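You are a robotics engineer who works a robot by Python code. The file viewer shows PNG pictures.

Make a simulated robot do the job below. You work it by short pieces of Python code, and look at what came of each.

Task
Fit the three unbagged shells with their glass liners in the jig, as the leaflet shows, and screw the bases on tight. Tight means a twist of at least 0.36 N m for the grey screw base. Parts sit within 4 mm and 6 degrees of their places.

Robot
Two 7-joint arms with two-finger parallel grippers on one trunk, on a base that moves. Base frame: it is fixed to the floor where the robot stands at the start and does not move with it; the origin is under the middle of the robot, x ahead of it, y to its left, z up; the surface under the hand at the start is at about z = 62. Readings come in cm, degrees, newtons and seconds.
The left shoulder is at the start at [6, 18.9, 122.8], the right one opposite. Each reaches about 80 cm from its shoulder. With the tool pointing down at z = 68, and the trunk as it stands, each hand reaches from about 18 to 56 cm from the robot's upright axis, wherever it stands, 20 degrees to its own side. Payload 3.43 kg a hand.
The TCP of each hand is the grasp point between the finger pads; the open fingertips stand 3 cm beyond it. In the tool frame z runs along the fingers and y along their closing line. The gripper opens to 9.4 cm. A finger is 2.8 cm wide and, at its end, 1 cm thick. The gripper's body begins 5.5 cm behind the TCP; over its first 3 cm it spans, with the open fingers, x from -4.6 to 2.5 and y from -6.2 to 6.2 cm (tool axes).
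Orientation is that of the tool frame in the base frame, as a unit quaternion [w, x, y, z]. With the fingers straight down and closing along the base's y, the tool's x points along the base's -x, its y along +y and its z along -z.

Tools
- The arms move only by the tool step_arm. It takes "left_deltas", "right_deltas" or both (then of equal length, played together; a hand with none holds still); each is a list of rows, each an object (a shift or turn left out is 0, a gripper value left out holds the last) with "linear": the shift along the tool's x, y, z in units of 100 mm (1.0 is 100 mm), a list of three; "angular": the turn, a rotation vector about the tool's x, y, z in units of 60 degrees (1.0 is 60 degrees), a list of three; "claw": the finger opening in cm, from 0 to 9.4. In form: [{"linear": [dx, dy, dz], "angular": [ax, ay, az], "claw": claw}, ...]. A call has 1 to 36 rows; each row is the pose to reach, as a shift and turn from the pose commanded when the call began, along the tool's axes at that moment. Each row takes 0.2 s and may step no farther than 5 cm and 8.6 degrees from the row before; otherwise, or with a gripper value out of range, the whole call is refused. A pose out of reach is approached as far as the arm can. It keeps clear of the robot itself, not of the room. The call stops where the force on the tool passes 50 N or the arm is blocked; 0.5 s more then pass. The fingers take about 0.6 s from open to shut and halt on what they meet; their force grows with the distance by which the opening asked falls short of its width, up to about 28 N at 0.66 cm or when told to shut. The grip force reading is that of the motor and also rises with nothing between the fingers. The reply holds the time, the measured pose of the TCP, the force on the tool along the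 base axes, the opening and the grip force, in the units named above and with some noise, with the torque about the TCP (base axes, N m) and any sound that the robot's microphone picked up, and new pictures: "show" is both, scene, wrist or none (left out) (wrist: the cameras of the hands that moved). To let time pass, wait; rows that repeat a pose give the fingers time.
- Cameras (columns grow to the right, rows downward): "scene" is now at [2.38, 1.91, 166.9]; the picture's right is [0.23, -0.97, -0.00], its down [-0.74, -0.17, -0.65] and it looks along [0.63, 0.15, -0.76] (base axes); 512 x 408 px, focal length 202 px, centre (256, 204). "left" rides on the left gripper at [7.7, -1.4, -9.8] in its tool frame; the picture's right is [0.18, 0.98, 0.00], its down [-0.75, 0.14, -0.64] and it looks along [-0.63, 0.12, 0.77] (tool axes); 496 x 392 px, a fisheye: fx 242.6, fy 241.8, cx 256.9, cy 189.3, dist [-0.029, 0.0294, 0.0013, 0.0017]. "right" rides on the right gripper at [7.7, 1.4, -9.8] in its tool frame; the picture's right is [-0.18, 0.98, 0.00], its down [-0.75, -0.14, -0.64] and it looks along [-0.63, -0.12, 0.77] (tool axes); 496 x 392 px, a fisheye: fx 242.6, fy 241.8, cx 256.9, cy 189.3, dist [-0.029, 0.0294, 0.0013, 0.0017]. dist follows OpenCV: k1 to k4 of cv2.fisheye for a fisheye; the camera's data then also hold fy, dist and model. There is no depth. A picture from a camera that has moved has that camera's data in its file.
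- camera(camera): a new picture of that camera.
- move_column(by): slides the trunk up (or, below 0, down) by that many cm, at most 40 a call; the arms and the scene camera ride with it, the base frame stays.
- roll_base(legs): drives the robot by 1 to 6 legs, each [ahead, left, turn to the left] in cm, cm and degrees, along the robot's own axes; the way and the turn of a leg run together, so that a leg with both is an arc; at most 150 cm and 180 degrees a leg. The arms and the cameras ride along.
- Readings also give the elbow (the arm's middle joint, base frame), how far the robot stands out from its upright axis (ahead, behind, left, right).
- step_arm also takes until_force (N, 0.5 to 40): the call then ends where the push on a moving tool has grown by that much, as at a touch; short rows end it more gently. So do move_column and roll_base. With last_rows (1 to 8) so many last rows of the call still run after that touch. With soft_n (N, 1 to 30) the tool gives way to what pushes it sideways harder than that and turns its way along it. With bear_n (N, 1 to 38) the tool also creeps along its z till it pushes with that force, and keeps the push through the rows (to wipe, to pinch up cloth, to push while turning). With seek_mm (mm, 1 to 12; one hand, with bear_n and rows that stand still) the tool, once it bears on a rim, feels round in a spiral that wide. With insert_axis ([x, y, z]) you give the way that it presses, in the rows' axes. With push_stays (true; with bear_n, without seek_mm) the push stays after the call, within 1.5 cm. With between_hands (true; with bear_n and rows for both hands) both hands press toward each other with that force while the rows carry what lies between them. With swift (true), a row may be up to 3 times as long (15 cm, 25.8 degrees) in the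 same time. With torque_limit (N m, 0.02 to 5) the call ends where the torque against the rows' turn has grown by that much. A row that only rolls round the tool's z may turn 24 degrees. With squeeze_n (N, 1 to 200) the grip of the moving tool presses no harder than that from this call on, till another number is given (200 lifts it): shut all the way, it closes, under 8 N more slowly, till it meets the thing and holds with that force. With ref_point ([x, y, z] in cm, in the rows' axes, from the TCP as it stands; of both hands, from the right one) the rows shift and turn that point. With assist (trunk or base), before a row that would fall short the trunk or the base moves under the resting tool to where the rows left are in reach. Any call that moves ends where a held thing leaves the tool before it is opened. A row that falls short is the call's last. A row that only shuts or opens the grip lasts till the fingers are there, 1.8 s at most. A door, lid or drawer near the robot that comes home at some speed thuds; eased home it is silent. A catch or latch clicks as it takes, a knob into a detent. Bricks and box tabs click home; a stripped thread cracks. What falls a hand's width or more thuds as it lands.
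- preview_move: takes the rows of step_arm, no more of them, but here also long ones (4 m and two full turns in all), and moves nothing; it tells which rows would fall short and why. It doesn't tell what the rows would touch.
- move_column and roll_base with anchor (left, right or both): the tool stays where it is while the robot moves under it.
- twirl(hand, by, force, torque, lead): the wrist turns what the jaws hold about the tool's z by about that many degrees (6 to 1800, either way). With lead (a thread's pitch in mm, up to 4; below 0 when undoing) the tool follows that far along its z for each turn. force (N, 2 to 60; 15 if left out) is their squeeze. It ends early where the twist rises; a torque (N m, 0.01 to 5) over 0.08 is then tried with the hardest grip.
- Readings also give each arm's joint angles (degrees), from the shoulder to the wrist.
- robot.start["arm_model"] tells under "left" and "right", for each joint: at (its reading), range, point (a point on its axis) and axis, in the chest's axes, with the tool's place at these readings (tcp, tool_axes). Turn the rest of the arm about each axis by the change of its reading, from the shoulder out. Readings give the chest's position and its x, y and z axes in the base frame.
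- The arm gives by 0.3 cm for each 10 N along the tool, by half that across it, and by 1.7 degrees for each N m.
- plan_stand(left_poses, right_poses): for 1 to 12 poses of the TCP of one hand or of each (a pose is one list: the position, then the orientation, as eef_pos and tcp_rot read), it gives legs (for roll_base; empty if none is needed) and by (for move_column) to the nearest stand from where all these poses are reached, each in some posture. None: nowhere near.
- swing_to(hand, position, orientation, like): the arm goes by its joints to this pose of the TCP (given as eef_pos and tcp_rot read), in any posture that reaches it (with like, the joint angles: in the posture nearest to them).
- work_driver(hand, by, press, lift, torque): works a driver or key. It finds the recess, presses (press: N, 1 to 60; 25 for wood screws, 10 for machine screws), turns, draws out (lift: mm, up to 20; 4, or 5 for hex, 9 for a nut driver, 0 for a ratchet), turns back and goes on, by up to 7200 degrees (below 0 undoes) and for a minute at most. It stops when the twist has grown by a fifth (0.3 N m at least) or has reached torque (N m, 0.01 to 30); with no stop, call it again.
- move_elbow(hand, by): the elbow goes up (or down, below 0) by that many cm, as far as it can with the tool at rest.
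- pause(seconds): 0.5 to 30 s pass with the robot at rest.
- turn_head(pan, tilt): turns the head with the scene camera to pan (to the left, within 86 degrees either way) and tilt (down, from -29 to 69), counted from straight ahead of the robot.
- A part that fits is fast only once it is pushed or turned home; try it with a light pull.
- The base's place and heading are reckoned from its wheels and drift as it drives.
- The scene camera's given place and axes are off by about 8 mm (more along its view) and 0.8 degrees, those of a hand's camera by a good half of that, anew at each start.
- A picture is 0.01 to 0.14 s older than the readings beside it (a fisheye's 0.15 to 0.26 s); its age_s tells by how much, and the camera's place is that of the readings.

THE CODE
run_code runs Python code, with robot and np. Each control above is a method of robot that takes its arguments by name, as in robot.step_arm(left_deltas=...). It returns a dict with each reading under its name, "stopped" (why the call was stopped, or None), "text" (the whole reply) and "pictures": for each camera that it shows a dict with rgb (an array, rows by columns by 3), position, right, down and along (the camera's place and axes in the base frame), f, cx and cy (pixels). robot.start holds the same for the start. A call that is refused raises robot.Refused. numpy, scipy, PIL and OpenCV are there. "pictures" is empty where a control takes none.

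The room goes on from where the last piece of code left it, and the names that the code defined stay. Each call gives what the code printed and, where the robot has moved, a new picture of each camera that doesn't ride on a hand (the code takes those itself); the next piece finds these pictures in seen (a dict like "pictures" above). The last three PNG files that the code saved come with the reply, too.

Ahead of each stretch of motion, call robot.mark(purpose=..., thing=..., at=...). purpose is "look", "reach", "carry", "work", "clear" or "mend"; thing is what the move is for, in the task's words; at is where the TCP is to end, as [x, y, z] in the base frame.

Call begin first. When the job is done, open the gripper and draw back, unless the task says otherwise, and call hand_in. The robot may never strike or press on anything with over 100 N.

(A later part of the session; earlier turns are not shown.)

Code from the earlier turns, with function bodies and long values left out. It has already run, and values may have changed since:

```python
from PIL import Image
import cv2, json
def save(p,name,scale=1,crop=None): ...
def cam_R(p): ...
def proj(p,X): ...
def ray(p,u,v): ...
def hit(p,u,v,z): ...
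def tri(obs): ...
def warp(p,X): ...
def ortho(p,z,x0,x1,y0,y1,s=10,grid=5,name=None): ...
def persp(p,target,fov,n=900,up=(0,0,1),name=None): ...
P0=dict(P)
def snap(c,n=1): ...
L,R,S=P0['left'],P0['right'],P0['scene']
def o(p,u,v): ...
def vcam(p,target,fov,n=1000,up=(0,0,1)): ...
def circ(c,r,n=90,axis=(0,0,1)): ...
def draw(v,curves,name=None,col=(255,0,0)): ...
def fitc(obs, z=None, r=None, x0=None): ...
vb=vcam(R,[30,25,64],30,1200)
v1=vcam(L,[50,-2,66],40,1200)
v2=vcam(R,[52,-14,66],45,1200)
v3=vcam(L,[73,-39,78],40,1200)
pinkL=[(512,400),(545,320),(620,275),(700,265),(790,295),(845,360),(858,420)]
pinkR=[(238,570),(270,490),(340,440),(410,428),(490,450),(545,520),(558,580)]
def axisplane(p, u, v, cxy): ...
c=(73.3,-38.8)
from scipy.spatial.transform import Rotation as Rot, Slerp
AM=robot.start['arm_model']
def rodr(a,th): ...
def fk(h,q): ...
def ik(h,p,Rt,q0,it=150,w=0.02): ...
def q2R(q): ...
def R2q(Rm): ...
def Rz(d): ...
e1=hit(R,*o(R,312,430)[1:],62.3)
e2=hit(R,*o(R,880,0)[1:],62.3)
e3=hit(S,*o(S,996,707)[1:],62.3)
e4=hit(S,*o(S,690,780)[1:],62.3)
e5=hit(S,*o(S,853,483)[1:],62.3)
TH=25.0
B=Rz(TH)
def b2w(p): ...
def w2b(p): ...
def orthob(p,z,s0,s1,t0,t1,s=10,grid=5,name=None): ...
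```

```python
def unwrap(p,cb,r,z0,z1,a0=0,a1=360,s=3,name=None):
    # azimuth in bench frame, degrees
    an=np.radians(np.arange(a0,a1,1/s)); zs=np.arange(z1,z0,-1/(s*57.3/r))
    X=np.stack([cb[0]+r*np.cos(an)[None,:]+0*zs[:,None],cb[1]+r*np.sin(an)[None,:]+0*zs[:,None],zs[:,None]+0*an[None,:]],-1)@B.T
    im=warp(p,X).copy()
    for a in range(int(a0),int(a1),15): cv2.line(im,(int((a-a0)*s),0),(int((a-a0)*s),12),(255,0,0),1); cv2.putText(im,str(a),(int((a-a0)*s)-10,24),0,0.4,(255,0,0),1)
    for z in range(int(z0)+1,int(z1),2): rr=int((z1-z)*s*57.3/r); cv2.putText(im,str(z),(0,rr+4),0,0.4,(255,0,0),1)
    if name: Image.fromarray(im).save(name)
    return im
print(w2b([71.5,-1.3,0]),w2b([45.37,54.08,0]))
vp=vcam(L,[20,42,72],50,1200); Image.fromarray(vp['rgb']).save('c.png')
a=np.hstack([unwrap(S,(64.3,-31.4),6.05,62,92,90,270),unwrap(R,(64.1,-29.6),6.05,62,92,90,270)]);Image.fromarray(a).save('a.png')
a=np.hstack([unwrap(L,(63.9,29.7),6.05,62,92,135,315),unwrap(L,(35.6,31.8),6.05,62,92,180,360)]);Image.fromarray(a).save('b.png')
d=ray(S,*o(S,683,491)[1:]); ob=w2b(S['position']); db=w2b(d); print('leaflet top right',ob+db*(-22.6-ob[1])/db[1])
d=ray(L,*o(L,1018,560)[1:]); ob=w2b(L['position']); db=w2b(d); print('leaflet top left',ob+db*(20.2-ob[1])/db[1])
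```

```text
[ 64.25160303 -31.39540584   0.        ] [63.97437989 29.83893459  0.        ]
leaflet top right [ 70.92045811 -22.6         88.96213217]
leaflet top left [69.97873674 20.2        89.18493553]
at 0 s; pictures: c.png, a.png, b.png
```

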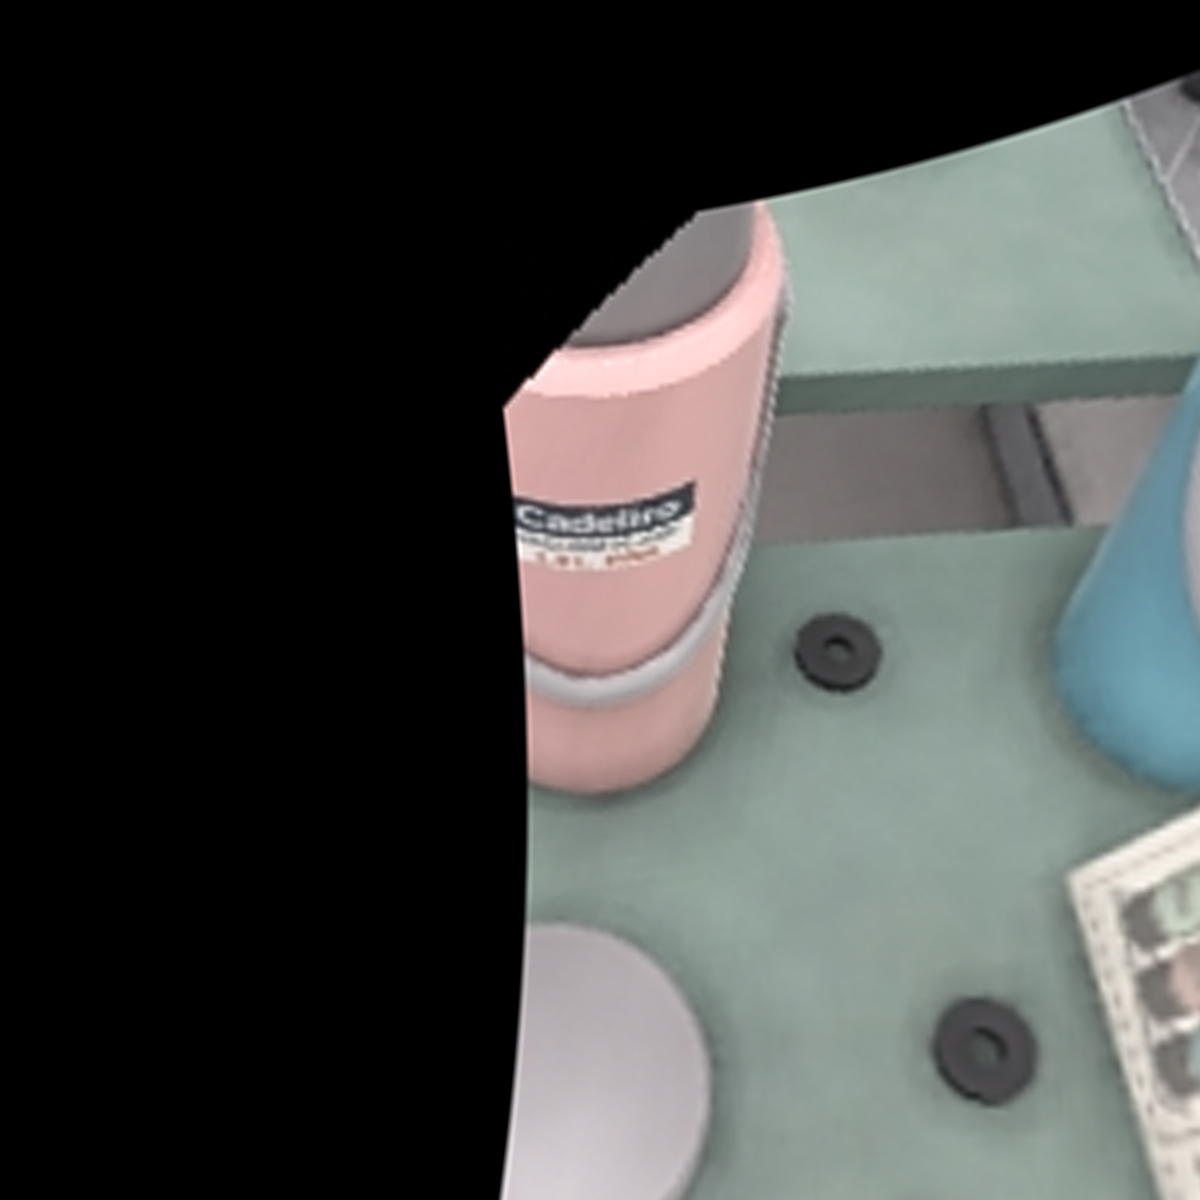

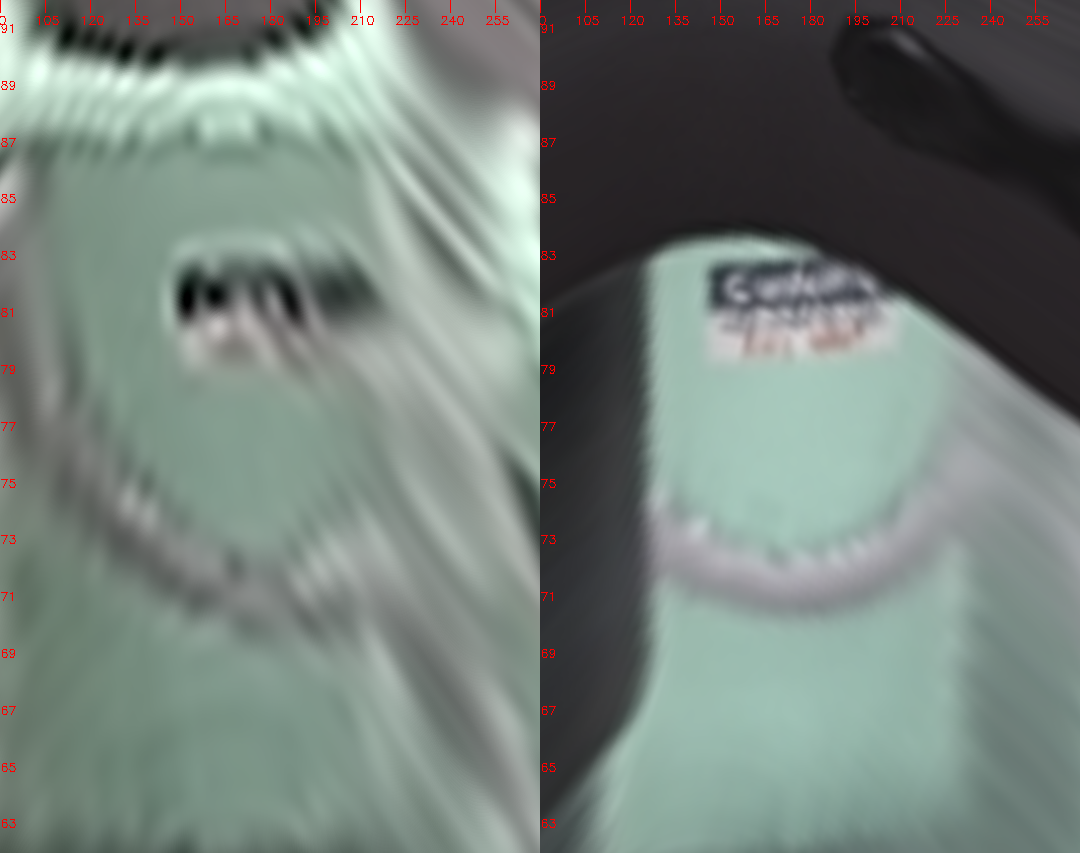

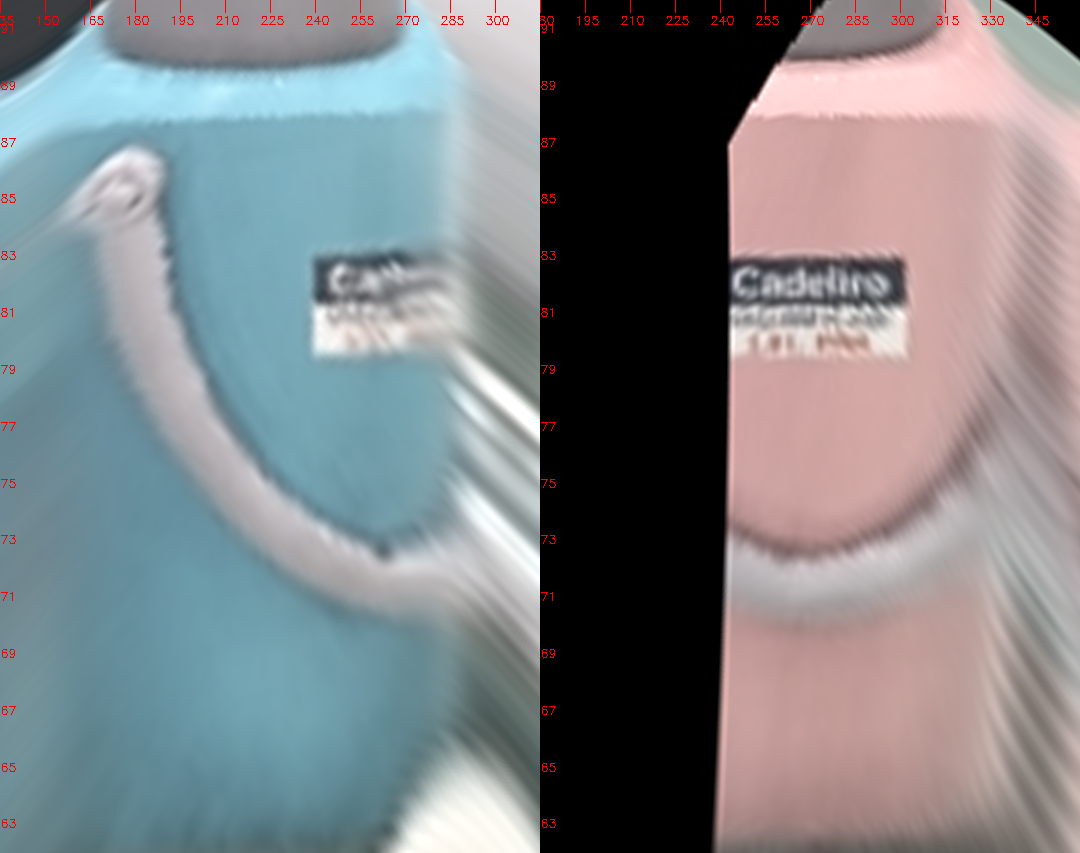

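```python
def tool(head,pitch,roll=0):
    # bench frame. head: heading of fingers; pitch: degrees below horizontal (90 = down); roll 0 = camera under / toward the robot
    R0=np.array([[0,0,1],[0,1,0],[-1,0,0]],float) # columns x=(0,0,-1), y=(0,1,0), z=(1,0,0)
    return Rz(head)@rodr([0,1,0],np.radians(pitch))@R0@Rz(roll)
print(tool(0,90).round(2))
def margin(h,q):
    rg=np.array(AM[h]['range']);return np.minimum(q-rg[:,0],rg[:,1]-q).min()
def interp(poses,dl=4.0,da=8.0):
    out=[]
    for (p0,R0),(p1,R1) in zip(poses[:-1],poses[1:]):
        rv=Rot.from_matrix(R0.T@R1).as_rotvec();n=max(1,int(np.ceil(max(np.linalg.norm(np.array(p1)-p0)/dl,np.degrees(np.linalg.norm(rv))/da))))
        for i in range(1,n+1): out.append((np.array(p0)+(np.array(p1)-p0)*i/n,R0@Rot.from_rotvec(rv*i/n).as_matrix()))
    return out
def follow(h,stand,poses,q0,dl=8,da=20,it=25,verbose=False):
    # stand = (s,t,heading,chest z) in the bench frame
    Rr=Rz(stand[2]);c=np.array([stand[0],stand[1],stand[3]]);q=np.array(q0,float);res=[]
    seq=[poses[0]]+interp(poses,dl,da)
    for i,(p,Rt) in enumerate(seq):
        q,ep,er=ik(h,Rr.T@(np.array(p)-c),Rr.T@Rt,q,it=it+(60 if i==0 else 0))
        pts=fk(h,q)[2]@Rr.T+c
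        res.append((q.copy(),ep,er,pts))
        if verbose: print(np.round(p,0),q.round(0),round(ep,1),round(er,1),'elbow',pts[3].round(0),'wrist',pts[5].round(0))
    return res
def summ(h,res): return round(max(r[1] for r in res),1),round(max(r[2] for r in res),1),round(min(margin(h,r[0]) for r in res),0)
qL=AM['left']['at'];qR=AM['right']['at']
for h,q0,ts in (('left',qL,(-10,-20,-30,-45)),('right',qR,(0,-10,-20,-30))):
  for rs in (-10,0):
   for rt in ts:
    for cz in (108,122):
     for sg in (1,-1):
      poses=[([59.8,-31.3,91],tool(0,0,0)),([45,-28,100],tool(0,0,0)),([42,-22,95],tool(0,0,sg*90)),([40,-14,85],tool(0,0,sg*180)),([40,-14,70.5],tool(0,0,sg*180))]
      res=follow(h,(rs,rt,0,cz),poses,q0,dl=15,da=45,it=20)
      sm=summ(h,res)
      if sm[0]<0.5 and sm[1]<1: print(h,rs,rt,cz,sg,sm,res[0][0].round(),res[-1][0].round())
```

```text
[[-1.  0.  0.]
 [ 0.  1.  0.]
 [-0.  0. -1.]]
left 0 -45 108 -1 (np.float64(0.0), np.float64(0.0), np.float64(5.0)) [ -9.  36.  56.  76.   9. -79.  -2.] [  42.   79.   57.   63.  -43. -104.  167.]
right 0 0 108 -1 (np.float64(0.0), np.float64(0.5), np.float64(0.0)) [ 20.  37.  57.  71. -21. -76.   5.] [ -20.   75.   72.   54.   21. -110. -172.]
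right 0 -10 108 -1 (np.float64(0.0), np.float64(0.0), np.float64(5.0)) [  4.  33.  61.  73.  -4. -78.   1.] [ -48.   81.   52.   65.   49. -102. -167.]
at 0 s; pictures: none, as the robot has not moved
```

```python
def side(c,head,roll,z,d=4.4): 
    return (np.array([c[0]-d*np.cos(np.radians(head)),c[1]-d*np.sin(np.radians(head)),z]),tool(head,0,roll))
out=[]
for h,q0,ts in (('left',qL,(-10,-20,-30,-45)),('right',qR,(15,8,0,-10,-20))):
  for rs in (-8,0):
   for rt in ts:
    for cz in (92,102):
     for sg in (1,-1):
      for ps in (0,):
       poses=[side((64.2,-31.3),ps,0,91),side((50,-28),ps,0,100),side((46,-22),0,sg*90,95),side((44.4,-14),-ps,sg*180,85),side((44.4,-14),-ps,sg*180,70.5)]
       res=follow(h,(rs,rt,0,cz),poses,q0,dl=15,da=45,it=20)
       sm=summ(h,res)
       if sm[0]<0.5 and sm[1]<1: print(h,rs,rt,cz,sg,ps,[float(x) for x in sm],res[0][0].round(),res[-1][0].round())
```

```text
left 0 -45 102 -1 0 [0.0, 0.0, 6.0] [ -9.  27.  51.  87.   9. -75.  -2.] [  42.   65.   60.   78.  -44. -107.  164.]
right 0 15 102 1 0 [0.0, 0.0, 2.0] [ 39.  46.  30.  77. -43. -69.  18.] [  37.   72.   49.   88.  -40. -113.  162.]
right 0 0 102 -1 0 [0.0, 0.4, 0.0] [ 20.  29.  50.  83. -21. -73.   7.] [ -20.   59.   77.   69.   21. -112. -171.]
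right 0 -10 92 -1 0 [0.0, 0.8, 0.0] [  4.  14.  40. 100.  -5. -65.   2.] [ -48.   51.   46.  107.   50. -105. -162.]
right 0 -10 102 -1 0 [0.0, 0.0, 5.0] [  4.  24.  56.  84.  -4. -74.   1.] [ -48.   68.   53.   80.   49. -104. -164.]
at 0 s; pictures: none, as the robot has not moved
```

```python
sh=np.array([5.87,-18.89,0.05])
for dz in (-40,-30,-20,-10):
  for rho in (20,28,36,44):
    row=[]
    for dl in (15,25,35,50):
        Rt=tool(dl,0,180); p=sh+[rho,0,dz]+Rt[:,2]*20.5
        q,ep,er=ik('right',p,Rt,[0,60,55,70,dl,-95,-165],it=60)
        row.append('%s e%.1f'%(q[1:].round().astype(int),ep+er))
    print(dz,rho,' | '.join(row))
```

```text
-40 20 [  78   81   24  -15  -93 -172] e8.8 | [  78   87   13  -25  -89 -172] e7.6 | [  79   91    6  -35  -87 -172] e5.9 | [  80   94    2  -50  -86 -172] e5.2
-40 28 [  84   64   25  -15  -83 -172] e6.2 | [  84   68   19  -25  -82 -172] e4.1 | [  84   69   18  -35  -82 -172] e2.4 | [  84   68   19  -50  -84 -172] e0.9
-40 36 [  96   38   29  -16  -74 -172] e3.5 | [  96   38   30  -26  -75 -172] e0.7 | [  96   38   30  -36  -76 -170] e0.0 | [  96   39   27  -51  -79 -166] e0.0
-40 44 [ 131  -11   22  -19  -52 -168] e0.1 | [ 135  -14   16  -32  -52 -159] e0.2 | [ 132  -12   21  -42  -58 -155] e0.2 | [ 130  -11   23  -57  -67 -149] e0.2
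-30 20 [  45   91   50  -15  -96 -172] e9.7 | [  43   95   44  -25  -93 -172] e10.7 | [  43   95   43  -35  -93 -172] e11.1 | [  42   95   42  -50  -92 -172] e10.9
-30 28 [  52   79   44  -15  -85 -172] e6.7 | [  51   85   37  -25  -83 -172] e4.8 | [  50   87   35  -35  -83 -172] e3.0 | [  50   87   35  -50  -84 -172] e1.4
-30 36 [  64   62   38  -16  -74 -172] e3.7 | [  64   63   37  -26  -75 -172] e0.8 | [  64   62   38  -36  -77 -171] e0.0 | [  63   64   36  -51  -79 -167] e0.0
-30 44 [  82   33   38  -17  -64 -172] e0.5 | [  81   35   36  -28  -65 -168] e0.0 | [  81   37   34  -39  -67 -163] e0.0 | [  80   39   32  -54  -72 -157] e0.0
-20 20 [  18   89   78  -15  -95 -172] e9.3 | [  12   95   73  -25  -91 -172] e9.5 | [  12   95   72  -35  -91 -172] e9.6 | [  11   95   72  -50  -90 -172] e9.0
-20 28 [  28   78   69  -15  -84 -172] e6.4 | [  25   84   63  -25  -82 -172] e4.4 | [  24   85   62  -35  -82 -172] e2.6 | [  24   85   62  -50  -84 -172] e1.1
-20 36 [  39   66   57  -16  -73 -172] e3.2 | [  40   66   57  -26  -74 -172] e0.3 | [  39   67   56  -36  -75 -169] e0.0 | [  38   69   54  -52  -78 -165] e0.0
-20 44 [  56   47   48  -17  -62 -172] e0.0 | [  55   50   45  -28  -63 -166] e0.0 | [  54   52   42  -39  -65 -161] e0.0 | [  54   54   41  -54  -70 -155] e0.0
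-10 20 [  -2   76  104  -15  -88 -172] e7.5 | [  -8   83  100  -25  -85 -172] e5.7 | [ -11   86   98  -35  -84 -172] e3.7 | [ -12   87   97  -50  -85 -172] e1.8
-10 28 [  11   66   92  -15  -79 -172] e5.0 | [   9   69   89  -26  -79 -172] e2.6 | [   9   68   90  -36  -80 -172] e0.8 | [  11   67   91  -51  -83 -171] e0.0
-10 36 [  24   57   77  -16  -69 -172] e1.9 | [  24   57   78  -27  -70 -170] e0.0 | [  22   59   75  -37  -71 -166] e0.0 | [  21   61   74  -52  -75 -161] e0.0
-10 44 [  38   47   61  -18  -57 -170] e0.0 | [  37   51   57  -30  -58 -163] e0.0 | [  36   53   55  -41  -61 -157] e0.0 | [  36   53   55  -56  -68 -151] e0.0
at 0 s; pictures: none, as the robot has not moved
```

```python
def campose_tool(p,pos,quat):
    Rt=q2R(quat); q=dict(p); q['position']=Rt.T@(np.asarray(p['position'])-pos)
    for k_ in('right','down','along'):q[k_]=Rt.T@np.asarray(p[k_])
    return q
st=robot.start
CT={h:campose_tool(P0[h],np.array(st[h+'_eef_pos']),st[h+'_tcp_rot']) for h in('left','right')}
for h in CT: print(h,{k_:np.round(CT[h][k_],3) for k_ in('position','right','down','along')})
def padview(c,y,s=50):
    xs=np.arange(4,-4,-1/s); zs=np.arange(5,-7,-1/s)
    X=np.stack([xs[None,:]+0*zs[:,None],np.full((len(zs),len(xs)),y),zs[:,None]+0*xs[None,:]],-1)
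    im=warp(c,X).astype(float); im=(255*(im/255)**0.6).astype(np.uint8).copy()
    for x in (-1.4,0,1.4):
        for z in range(-6,5): cv2.drawMarker(im,(int((4-x)*s),int((5-z)*s)),(255,0,0),cv2.MARKER_CROSS,6,1)
    for z in range(-6,5): cv2.putText(im,str(z),(0,int((5-z)*s)+4),0,0.5,(255,0,0),1)
    return im
Image.fromarray(np.vstack([np.hstack([padview(CT[h],y) for y in(-4.7,4.7)]) for h in('left','right')])).save('a.png')
persp(L,[38.13,15.95,104],75,1200,name='b.png')
persp(S,[32,-14,112],30,1200,name='c.png')
```

```text
left {'position': array([ 7.56 , -1.35 , -9.895]), 'right': array([ 0.184,  0.983, -0.   ]), 'down': array([-0.753,  0.141, -0.643]), 'along': array([-0.632,  0.118,  0.766])}
right {'position': array([ 7.77 ,  1.53 , -9.851]), 'right': array([-0.184,  0.983,  0.002]), 'down': array([-0.752, -0.139, -0.644]), 'along': array([-0.633, -0.12 ,  0.765])}
at 0 s; pictures: a.png, b.png, c.png
```

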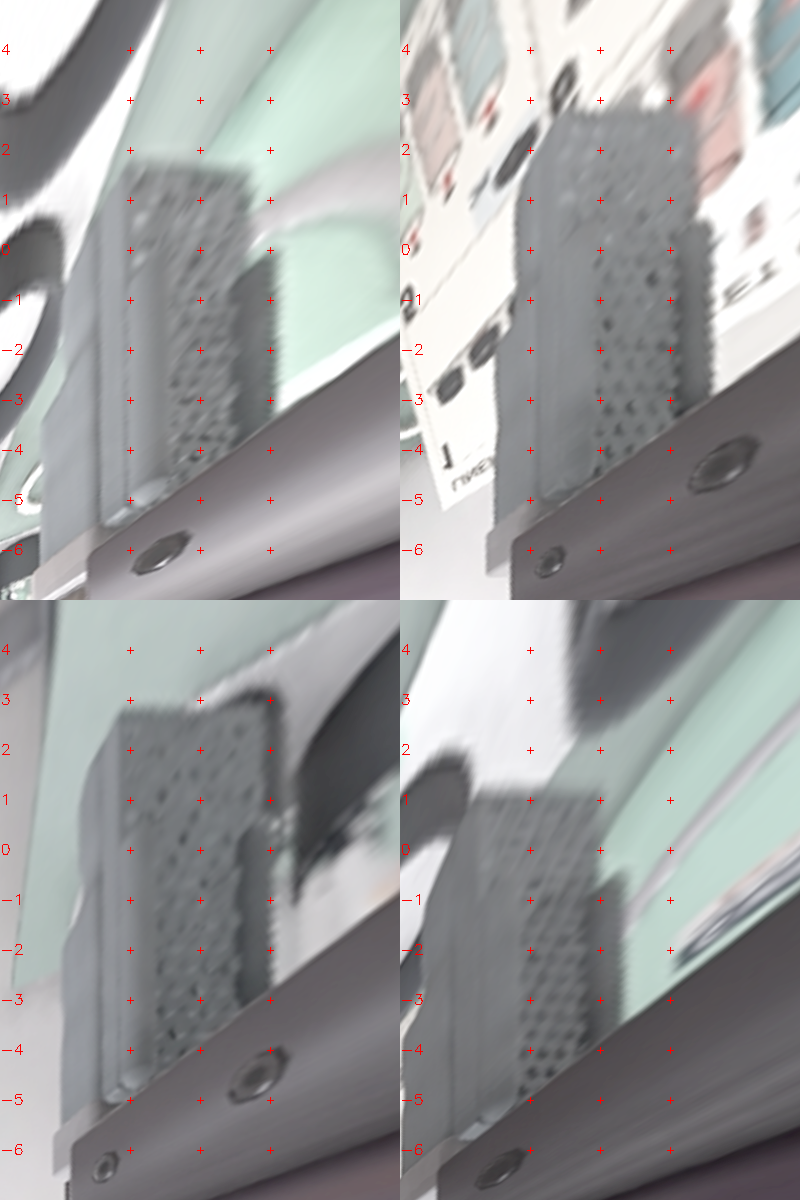

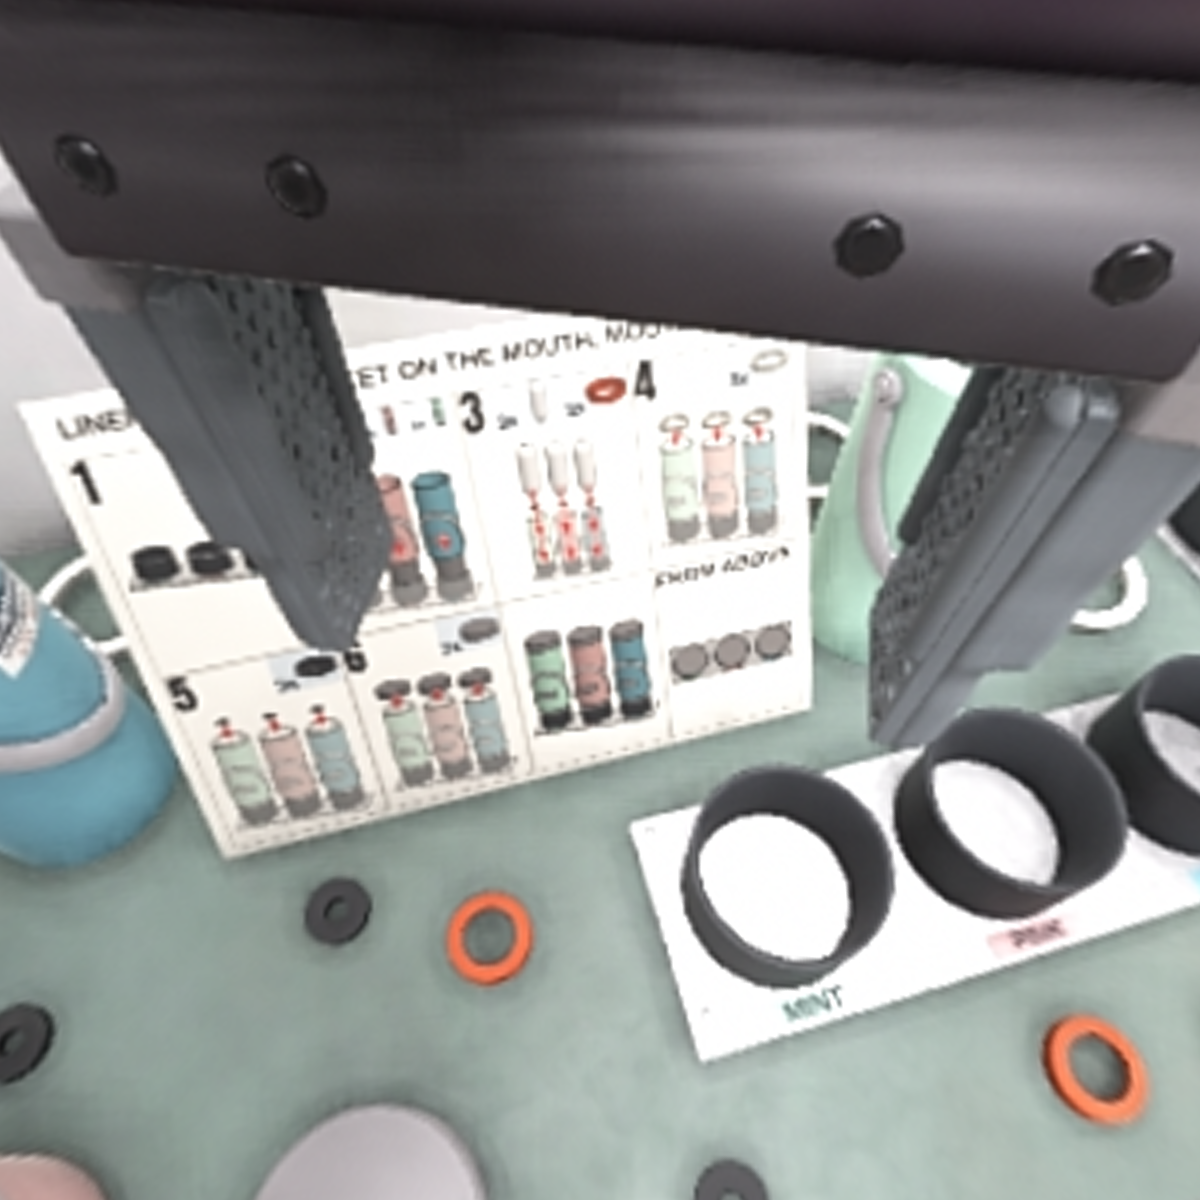

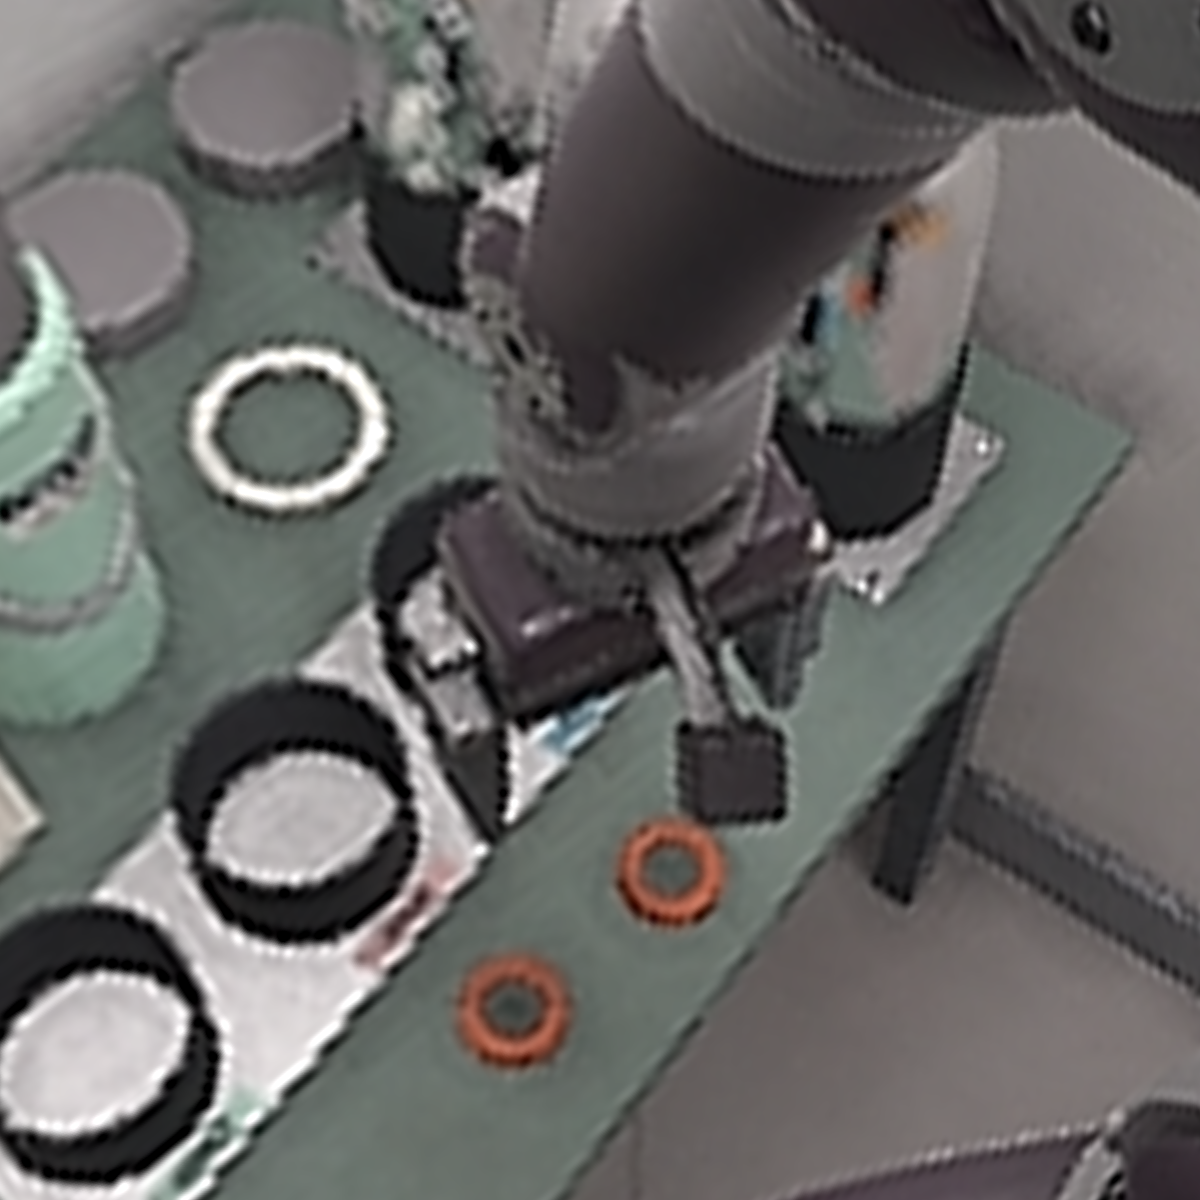

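```python
out=[]
for ps in (15,25):
  for rs in (-12,-17,-22):
   for rt in (4,10,16):
    for cz in (88,95):
       stand=(rs,rt,0,cz)
       r1=follow('right',stand,[side((64.2,-31.3),-ps,0,91)],[20,40,40,70,0,-60,0],it=10)
       r2=follow('right',stand,[side((44.4,-14),ps,180,70.5)],[0,50,55,60,-35,-70,-160],it=10)
       print(ps,stand,r1[0][0].round().astype(int),round(r1[0][1]+r1[0][2],1),r2[0][0].round().astype(int),round(r2[0][1]+r2[0][2],1))
```

```text
15 (-12, 4, 0, 88) [ 12  35  25  71   4 -41  -3] 0.0 [  12   17   84   70  -27  -82 -172] 4.1
15 (-12, 4, 0, 95) [ 12  41  30  66   4 -48  -3] 0.0 [  12   33   89   51  -27  -84 -172] 4.8
15 (-12, 10, 0, 88) [ 19  38  24  66  -7 -38   5] 0.0 [  24   21   81   68  -39  -82 -172] 1.3
15 (-12, 10, 0, 95) [ 19  45  28  62  -6 -45   4] 0.0 [  24   36   86   48  -39  -82 -172] 2.0
15 (-12, 16, 0, 88) [ 25  44  21  59 -18 -35  15] 0.0 [  34   26   74   66  -49  -81 -170] 0.0
15 (-12, 16, 0, 95) [ 25  51  24  56 -16 -42  12] 0.0 [  34   42   76   50  -49  -82 -171] 0.0
15 (-17, 4, 0, 88) [ 11  46  20  55   8 -32  -6] 0.0 [  10   26   75   64  -26  -77 -172] 1.8
15 (-17, 4, 0, 95) [ 11  54  21  54   6 -39  -5] 0.0 [  10   41   78   47  -26  -78 -172] 2.5
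15 (-17, 10, 0, 88) [ 17  51  17  51  -5 -29   4] 0.0 [  20   29   71   63  -36  -77 -171] 0.0
15 (-17, 10, 0, 95) [ 17  58  18  50  -4 -36   3] 0.0 [  20   45   73   49  -36  -79 -172] 0.0
15 (-17, 16, 0, 88) [ 23  59  11  44 -20 -25  18] 0.0 [  29   32   72   55  -46  -75 -165] 0.0
15 (-17, 16, 0, 95) [ 23  66  11  44 -16 -32  14] 0.0 [  29   48   71   42  -46  -77 -167] 0.0
15 (-22, 4, 0, 88) [ 10  65   6  38  15 -20 -14] 0.0 [   9   35   67   57  -25  -71 -171] 0.0
15 (-22, 4, 0, 95) [ 10  72   6  38  11 -27 -10] 0.0 [   9   50   66   44  -25  -73 -172] 0.1
15 (-22, 10, 0, 88) [ 16  73  -1  31  -4 -14   3] 0.0 [  18   36   68   51  -35  -69 -166] 0.0
15 (-22, 10, 0, 95) [ 16  81  -1  30  -2 -20   2] 0.0 [  18   52   66   40  -35  -72 -168] 0.0
15 (-22, 16, 0, 88) [ 21  89 -16  22 -55  -8  54] 1.1 [  26   40   67   44  -45  -68 -160] 0.0
15 (-22, 16, 0, 95) [ 21  97 -18  21 -30 -12  29] 1.6 [  26   56   62   35  -44  -71 -162] 0.0
25 (-12, 4, 0, 88) [  7  37  24  68  27 -43 -21] 0.0 [  19   23   78   69  -45  -82 -172] 0.5
25 (-12, 4, 0, 95) [  7  43  29  64  24 -49 -16] 0.0 [  19   38   83   49  -44  -83 -172] 1.1
25 (-12, 10, 0, 88) [ 14  39  24  65  18 -39 -14] 0.0 [  29   26   75   64  -55  -82 -168] 0.0
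25 (-12, 10, 0, 95) [ 14  46  28  62  16 -46 -11] 0.0 [  29   42   76   49  -55  -83 -170] 0.0
25 (-12, 16, 0, 88) [ 21  43  22  59   8 -34  -7] 0.0 [  38   30   74   55  -64  -81 -161] 0.0
25 (-12, 16, 0, 95) [ 21  50  24  57   7 -41  -5] 0.0 [  38   47   73   42  -64  -82 -164] 0.0
25 (-17, 4, 0, 88) [  6  49  17  53  34 -35 -29] 0.0 [  16   30   72   60  -43  -77 -168] 0.0
25 (-17, 4, 0, 95) [  6  56  19  52  29 -41 -23] 0.0 [  16   46   73   46  -42  -78 -169] 0.0
25 (-17, 10, 0, 88) [ 13  52  16  50  25 -30 -22] 0.0 [  25   32   72   53  -53  -76 -162] 0.0
25 (-17, 10, 0, 95) [ 13  60  16  49  21 -37 -17] 0.0 [  25   49   71   41  -52  -77 -164] 0.0
25 (-17, 16, 0, 88) [ 19  58  11  44  15 -25 -14] 0.0 [  33   37   70   45  -61  -76 -156] 0.0
25 (-17, 16, 0, 95) [ 19  66  11  44  12 -31 -10] 0.0 [  33   54   66   35  -61  -77 -158] 0.0
25 (-22, 4, 0, 88) [  6  70   1  34  52 -25 -49] 0.0 [  14   37   69   48  -42  -70 -162] 0.0
25 (-22, 4, 0, 95) [  6  78   1  33  42 -29 -39] 0.0 [  14   54   65   38  -42  -72 -164] 0.0
25 (-22, 10, 0, 88) [ 12  78  -5  27  53 -17 -52] 0.0 [  22   41   67   42  -52  -70 -157] 0.0
25 (-22, 10, 0, 95) [ 12  86  -5  26  40 -21 -38] 0.0 [  22   57   61   34  -51  -72 -159] 0.0
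25 (-22, 16, 0, 88) [ 17  90 -17  22  60  -9 -60] 1.2 [  30   46   62   37  -60  -71 -151] 0.0
25 (-22, 16, 0, 95) [ 17  97 -18  22  36 -13 -35] 1.4 [  30   63   54   32  -59  -73 -154] 0.0
at 0 s; pictures: none, as the robot has not moved
```

```python
ST=dict(robot.start); LOG=[]
ODO=dict(th=0.0,d=np.zeros(3))   # correction of the wheel reckoning: bench = Rz(th)@B.T@world + d
def W2B(p): return Rz(ODO['th'])@B.T@np.asarray(p,float)+ODO['d']
def B2W(p): return B@Rz(-ODO['th'])@(np.asarray(p,float)-ODO['d'])
def RW2B(): return Rz(ODO['th'])@B.T
def upd(r):
    for k_,v in r.items():
        if k_!='pictures': ST[k_]=v
    LOG.append({k_:v for k_,v in r.items() if k_!='pictures'}); return r
def pose(h): return W2B(ST[h+'_eef_pos']), RW2B()@q2R(ST[h+'_tcp_rot'])
def stand():
    c=W2B(ST['chest position']); a=RW2B()@np.array(ST['chest axes'][0]); return (c[0],c[1],np.degrees(np.arctan2(a[1],a[0])),c[2])
def hpr(Rm):
    z=Rm[:,2]; pitch=np.degrees(np.arcsin(np.clip(-z[2],-1,1)))
    head=np.degrees(np.arctan2(z[1],z[0])) if abs(pitch)<85 else np.degrees(np.arctan2(-Rm[0,1],Rm[1,1]))
    E=tool(head,pitch).T@Rm
    return round(head,1),round(pitch,1),round(np.degrees(np.arctan2(E[1,0],E[0,0])),1)
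def show(hs=('left','right')):
    print('t',ST.get('clock'),'stopped:',ST.get('stopped'),'stand',np.round(stand(),2))
    for h in hs:
        p,Rm=pose(h); print(' ',h,p.round(2),[float(x) for x in hpr(Rm)],'w',ST[h+'_width'],'g',ST[h+'_grasp_force'],'F',(RW2B()@np.array(ST[h+'_wrist_force'])).round(1),'T',(RW2B()@np.array(ST[h+'_torque'])).round(2),'q',np.round(ST[h+'_joint angles']).astype(int))
    extra=[l for l in ST.get('text','').split('\n') if not l.startswith(('left_','right_','clock','trunk tr','robot x','stands','chest','head pan'))]
    if extra: print('  >',' / '.join(extra))
def mark(purpose,thing,at): robot.mark(purpose=purpose,thing=thing,at=[float(round(x,1)) for x in B2W(at)])
def leg(s0,s1):
    dth=s1[2]-s0[2]; d=Rz(-s0[2])@np.array([s1[0]-s0[0],s1[1]-s0[1],0]); a=np.radians(dth)
    v=Rz(-dth/2)@d/(np.sinc(a/2/np.pi)); return [float(v[0]),float(v[1]),float(dth)]
def basepose():
    x,y,hd=ST['robot x, y, heading']; p=W2B([x,y,0]); return (p[0],p[1],hd-TH+ODO['th'])
def drive(*targets,**kw):
    s0=basepose(); legs=[]
    for s1 in targets: legs.append(leg(s0,s1)); s0=s1
    return upd(robot.roll_base(legs=legs,**kw))
def column(z,**kw): return upd(robot.move_column(by=float(z-stand()[3]),**kw))
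def tob(p):
    q=dict(p); q['position']=W2B(p['position'])
    for k_ in('right','down','along'):q[k_]=RW2B()@np.asarray(p[k_])
    return q
mark('reach','mint shell',[15,0,75])
r=drive((-17,14,0)); show()
P1={'scene':r['pictures']['scene']}
r=column(93); show()
```

```text
t 2.3 stopped: None stand [-1.663e+01  1.345e+01  6.000e-02  1.228e+02]
  left [ 21.54  29.36 105.14] [0.1, 89.7, -0.0] w 9.41 g 0.1 F [-0.9 -0.5 -0.2] T [-0.02  0.03 -0.02] q [ -5  17  21 116   0  26   5]
  right [ 15.36  -0.71 105.03] [0.1, 89.8, -0.0] w 9.42 g 0.1 F [-0.8 -0.8 -0.6] T [0.01 0.02 0.03] q [-10   0  38 118   0  24  10]
t 6.4 stopped: None stand [-1.654e+01  1.337e+01  6.000e-02  9.292e+01]
  left [21.45 29.33 75.39] [-0.0, 89.9, -0.0] w 9.41 g 0.0 F [-0.1 -0.  -0.1] T [ 0.    0.   -0.01] q [ -5  17  22 115   0  27   5]
  right [15.21 -0.81 75.31] [0.1, 89.8, -0.0] w 9.42 g 0.0 F [-0.5 -0.3 -0.5] T [0.03 0.03 0.01] q [-10  -1  39 118   0  24  10]
at 6 s; pictures: scene
```

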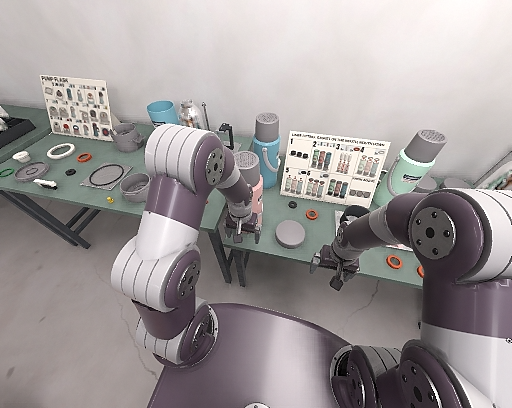

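```python
P2={'scene':tob(snap('scene',4))}
def smooth_path(tracks,vl=4.2,va=7.8,win=3,vc=2.0,ts=None):
    """tracks: {hand:[(p,R,claw or None),...]} with equal numbers of waypoints, the first being the present pose."""
    hs=list(tracks); n=len(tracks[hs[0]]); T=[0]
    for i in range(1,n):
        c=0.3
        for h in hs:
            a,b=tracks[h][i-1],tracks[h][i]
            l=vl[i-1] if hasattr(vl,'__len__') else vl
            c=max(c,np.linalg.norm(np.array(b[0])-a[0])/l,np.degrees(Rot.from_matrix(a[1].T@b[1]).magnitude())/va)
        T.append(T[-1]+c)
    N=int(np.ceil(T[-1]+win)); T=np.array(T)*(N-win)/T[-1]; out={}
    for h in hs:
        Pp=np.array([w[0] for w in tracks[h]],float); sl=Slerp(T,Rot.from_matrix([w[1] for w in tracks[h]]))
        cl=[];last=None
        for w in tracks[h]:
            last=w[2] if len(w)>2 and w[2] is not None else last; cl.append(last)
        rows=[]
        for i in range(1,N+1):
            tt=np.clip(np.linspace(i-win,i,13),0,T[-1])
            p=np.array([np.interp(tt,T,Pp[:,j]).mean() for j in range(3)])
            Rm=sl(tt).mean().as_matrix()
            c=None if cl[0] is None else float(np.interp(tt,T,cl).mean())
            rows.append((p,Rm,c))
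        out[h]=rows
    return out
CLAW={'left':9.4,'right':9.4}
def torows(h,seq,start=None):
    p0,R0=start or pose(h); rows=[]; prev=np.zeros(3)
    for p,Rm,c in seq:
        rv=Rot.from_matrix(R0.T@Rm).as_rotvec(); a=np.linalg.norm(rv)
        if a>1e-6:
            alt=rv*(a-2*np.pi)/a
            if np.linalg.norm(alt-prev)<np.linalg.norm(rv-prev): rv=alt
        prev=rv
        row={'linear':[float(x) for x in R0.T@(np.array(p)-p0)/10],'angular':[float(x) for x in np.degrees(rv)/60]}
        if c is not None: row['claw']=float(np.clip(c,0,9.4))
        rows.append(row)
    return rows
def plan(left=None,right=None,**kw):
    tr={}
    for h,w in (('left',left),('right',right)):
        if w is not None:
            p,Rm=pose(h); usec=any(len(x)>2 and x[2] is not None for x in w)
            tr[h]=[(p,Rm,CLAW[h] if usec else None)]+[(np.array(x[0],float),x[1],x[2] if len(x)>2 else None) for x in w]
    return smooth_path(tr,**kw)
def preview(pl):
    r=robot.preview_move(**{h+'_deltas':torows(h,pl[h]) for h in pl}); print(len(next(iter(pl.values()))),'rows:',r['text']); return r
def run(pl,**kw):
    r=upd(robot.step_arm(**{h+'_deltas':torows(h,pl[h]) for h in pl},**kw))
    for h in pl:
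        if pl[h][-1][2] is not None: CLAW[h]=pl[h][-1][2]
    return r
def simq(h,seq,st_=None,q0=None,every=2,verbose=True):
    st_=st_ or stand(); Rr=Rz(st_[2]); c=np.array([st_[0],st_[1],st_[3]]); q=np.array(q0 if q0 is not None else ST[h+'_joint angles'],float); res=[]
    for i,(p,Rt,*_) in enumerate(seq):
        q,ep,er=ik(h,Rr.T@(p-c),Rr.T@Rt,q,it=20)
        pts=fk(h,q)[2]@Rr.T+c; res.append((q.copy(),ep,er,pts))
        if verbose and (i%every==0 or i==len(seq)-1): print(i,p.round(0),q.round().astype(int),round(ep+er,1),'elb',pts[3].round(),'wr',pts[5].round())
    return res
pl=plan(left=[([12,42,82],tool(20,90)),([6,51,86],tool(45,90))],right=[([36,-3,86],tool(0,72)),([56.5,-4.5,86.5],tool(0,55))])
simq('left',pl['left'],every=4);simq('right',pl['right'],every=4)
preview(pl)
save(P2['scene'],'a.png',5,crop=(220,100,460,290))
```

```text
0 [21. 30. 76.] [ -5  16  21 116   0  27   5] 0.0 elb [  6.  31. 119.] wr [21. 30. 96.]
4 [16. 37. 79.] [ 10   6  18 128   0  28   2] 0.0 elb [  0.  34. 122.] wr [ 16.  37. 100.]
8 [10. 45. 83.] [ 31  -2  12 134   0  35  -3] 0.0 elb [ -6.  35. 124.] wr [ 10.  45. 104.]
12 [ 6. 51. 86.] [ 47  -2   8 133   0  42  -3] 0.0 elb [ -8.  36. 124.] wr [  6.  51. 106.]
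13 [ 6. 51. 86.] [ 48  -2   8 132   0  42  -3] 0.0 elb [ -8.  36. 124.] wr [  6.  51. 107.]
0 [16. -1. 76.] [-10   2  35 120   0  23  10] 0.0 elb [  2.  -3. 120.] wr [16. -1. 96.]
4 [28. -2. 82.] [ -6  13  17 110  -2  29   7] 0.0 elb [  4.  -4. 120.] wr [ 24.  -2. 102.]
8 [43. -3. 86.] [-3 31  7 86 -2 33  4] 0.0 elb [ 10.  -5. 117.] wr [ 34.  -3. 105.]
12 [56. -4. 86.] [-1 54  2 51 -1 38  2] 0.0 elb [ 17.  -5. 108.] wr [ 44.  -4. 103.]
13 [56. -4. 86.] [-1 56  2 48 -1 39  2] 0.0 elb [ 18.  -5. 107.] wr [ 45.  -4. 103.]
14 rows: every row is in reach
at 6 s; pictures: scene, a.png
```

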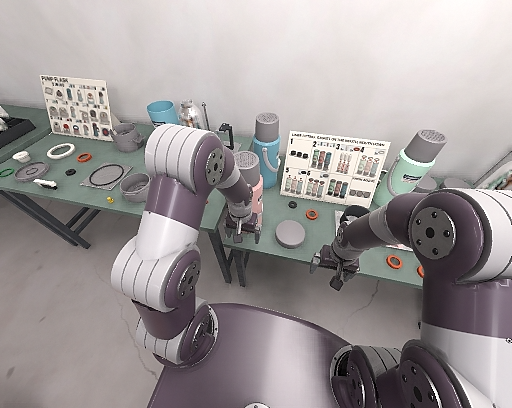

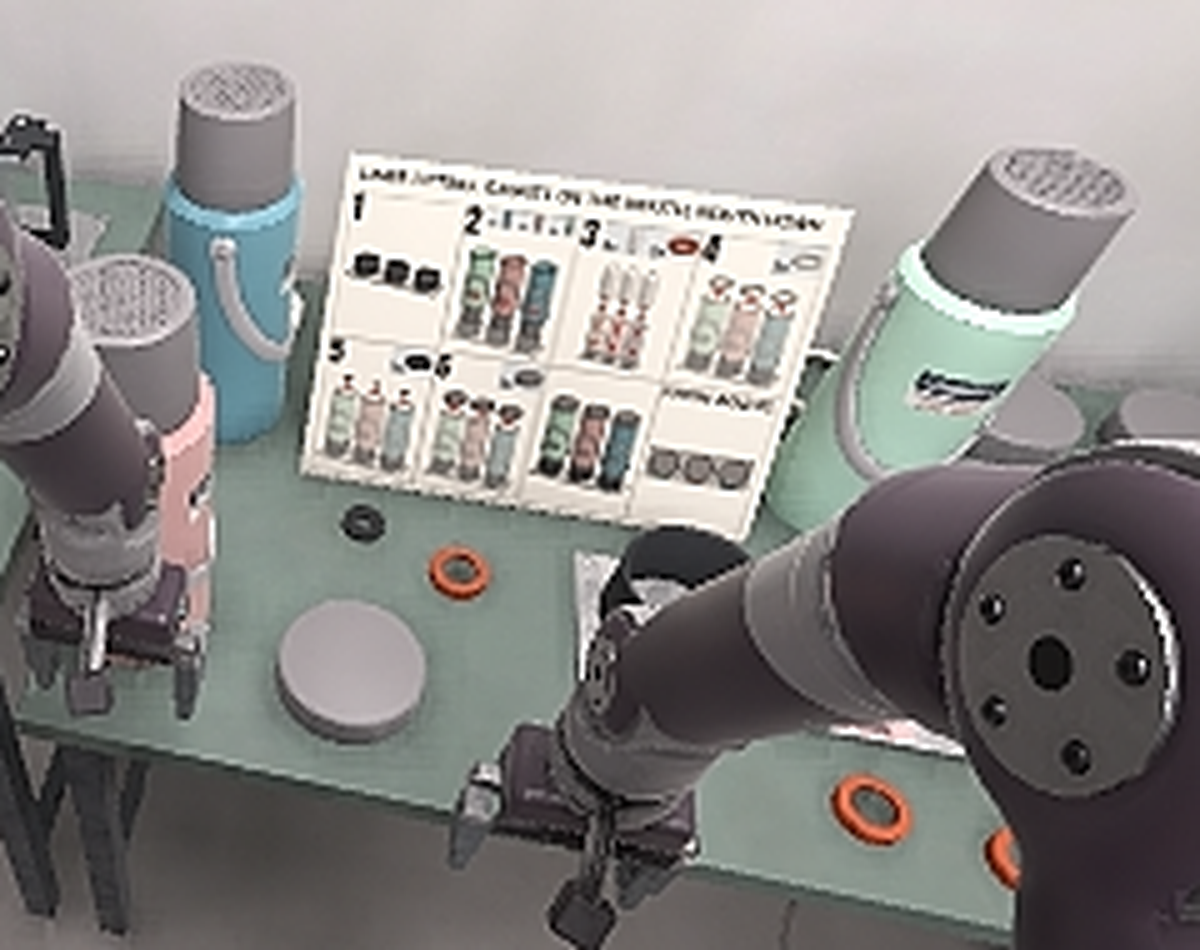

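```python
def grab(c,n=3):
    p=snap(c,n); q=tob(p); q['raw']={k_:v for k_,v in p.items() if k_!='rgb'}; q['cam']=c; q['stand']=stand()
    if c!='scene': q['tcp']=pose(c)
    return q
P2['left']=grab('left');P2['right']=grab('right')
mark('look','leaflet',[56.5,-4.5,86.5])
run(pl); show()
P3={c:grab(c,4) for c in('scene','left','right')}
def leafview(p,s=34,name=None,u0=21.5,u1=-24,v0=31.5,v1=-1):
    us=np.arange(u0,u1,-1/s); vs=np.arange(v0,v1,-1/s); e=np.array([14.4,0,26.8]);e/=np.linalg.norm(e)
    X=np.array([55.8,0,62.3])+us[None,:,None]*np.array([0,1,0])+vs[:,None,None]*e
    im=warp(p,X)
    if name: Image.fromarray(im).save(name)
    return im
leafview(P3['right'],name='a.png')
save(P2['left'],'b.png',2.5);save(P2['right'],'c.png',2.5)
```

```text
t 10.2 stopped: None stand [-1.650e+01  1.341e+01  6.000e-02  9.292e+01]
  left [ 6.05 51.19 85.96] [45.2, 89.9, 0.0] w 9.41 g 0.0 F [ 0.2 -0.4  1.5] T [ 0.02 -0.01  0.01] q [ 49  -6  14 129   0  43  -4]
  right [56.57 -4.31 86.55] [-0.1, 55.1, -0.3] w 9.42 g 0.1 F [ 0.9 -0.1 -0.5] T [-0.03  0.05  0.01] q [-1 54  8 44 -1 40  2]
  > left joints allow a turn about the tool's z of: [170.0, -170.0] / right joints allow a turn about the tool's z of: [170.0, -170.0]
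at 10 s; pictures: scene, a.png, b.png, c.png
```

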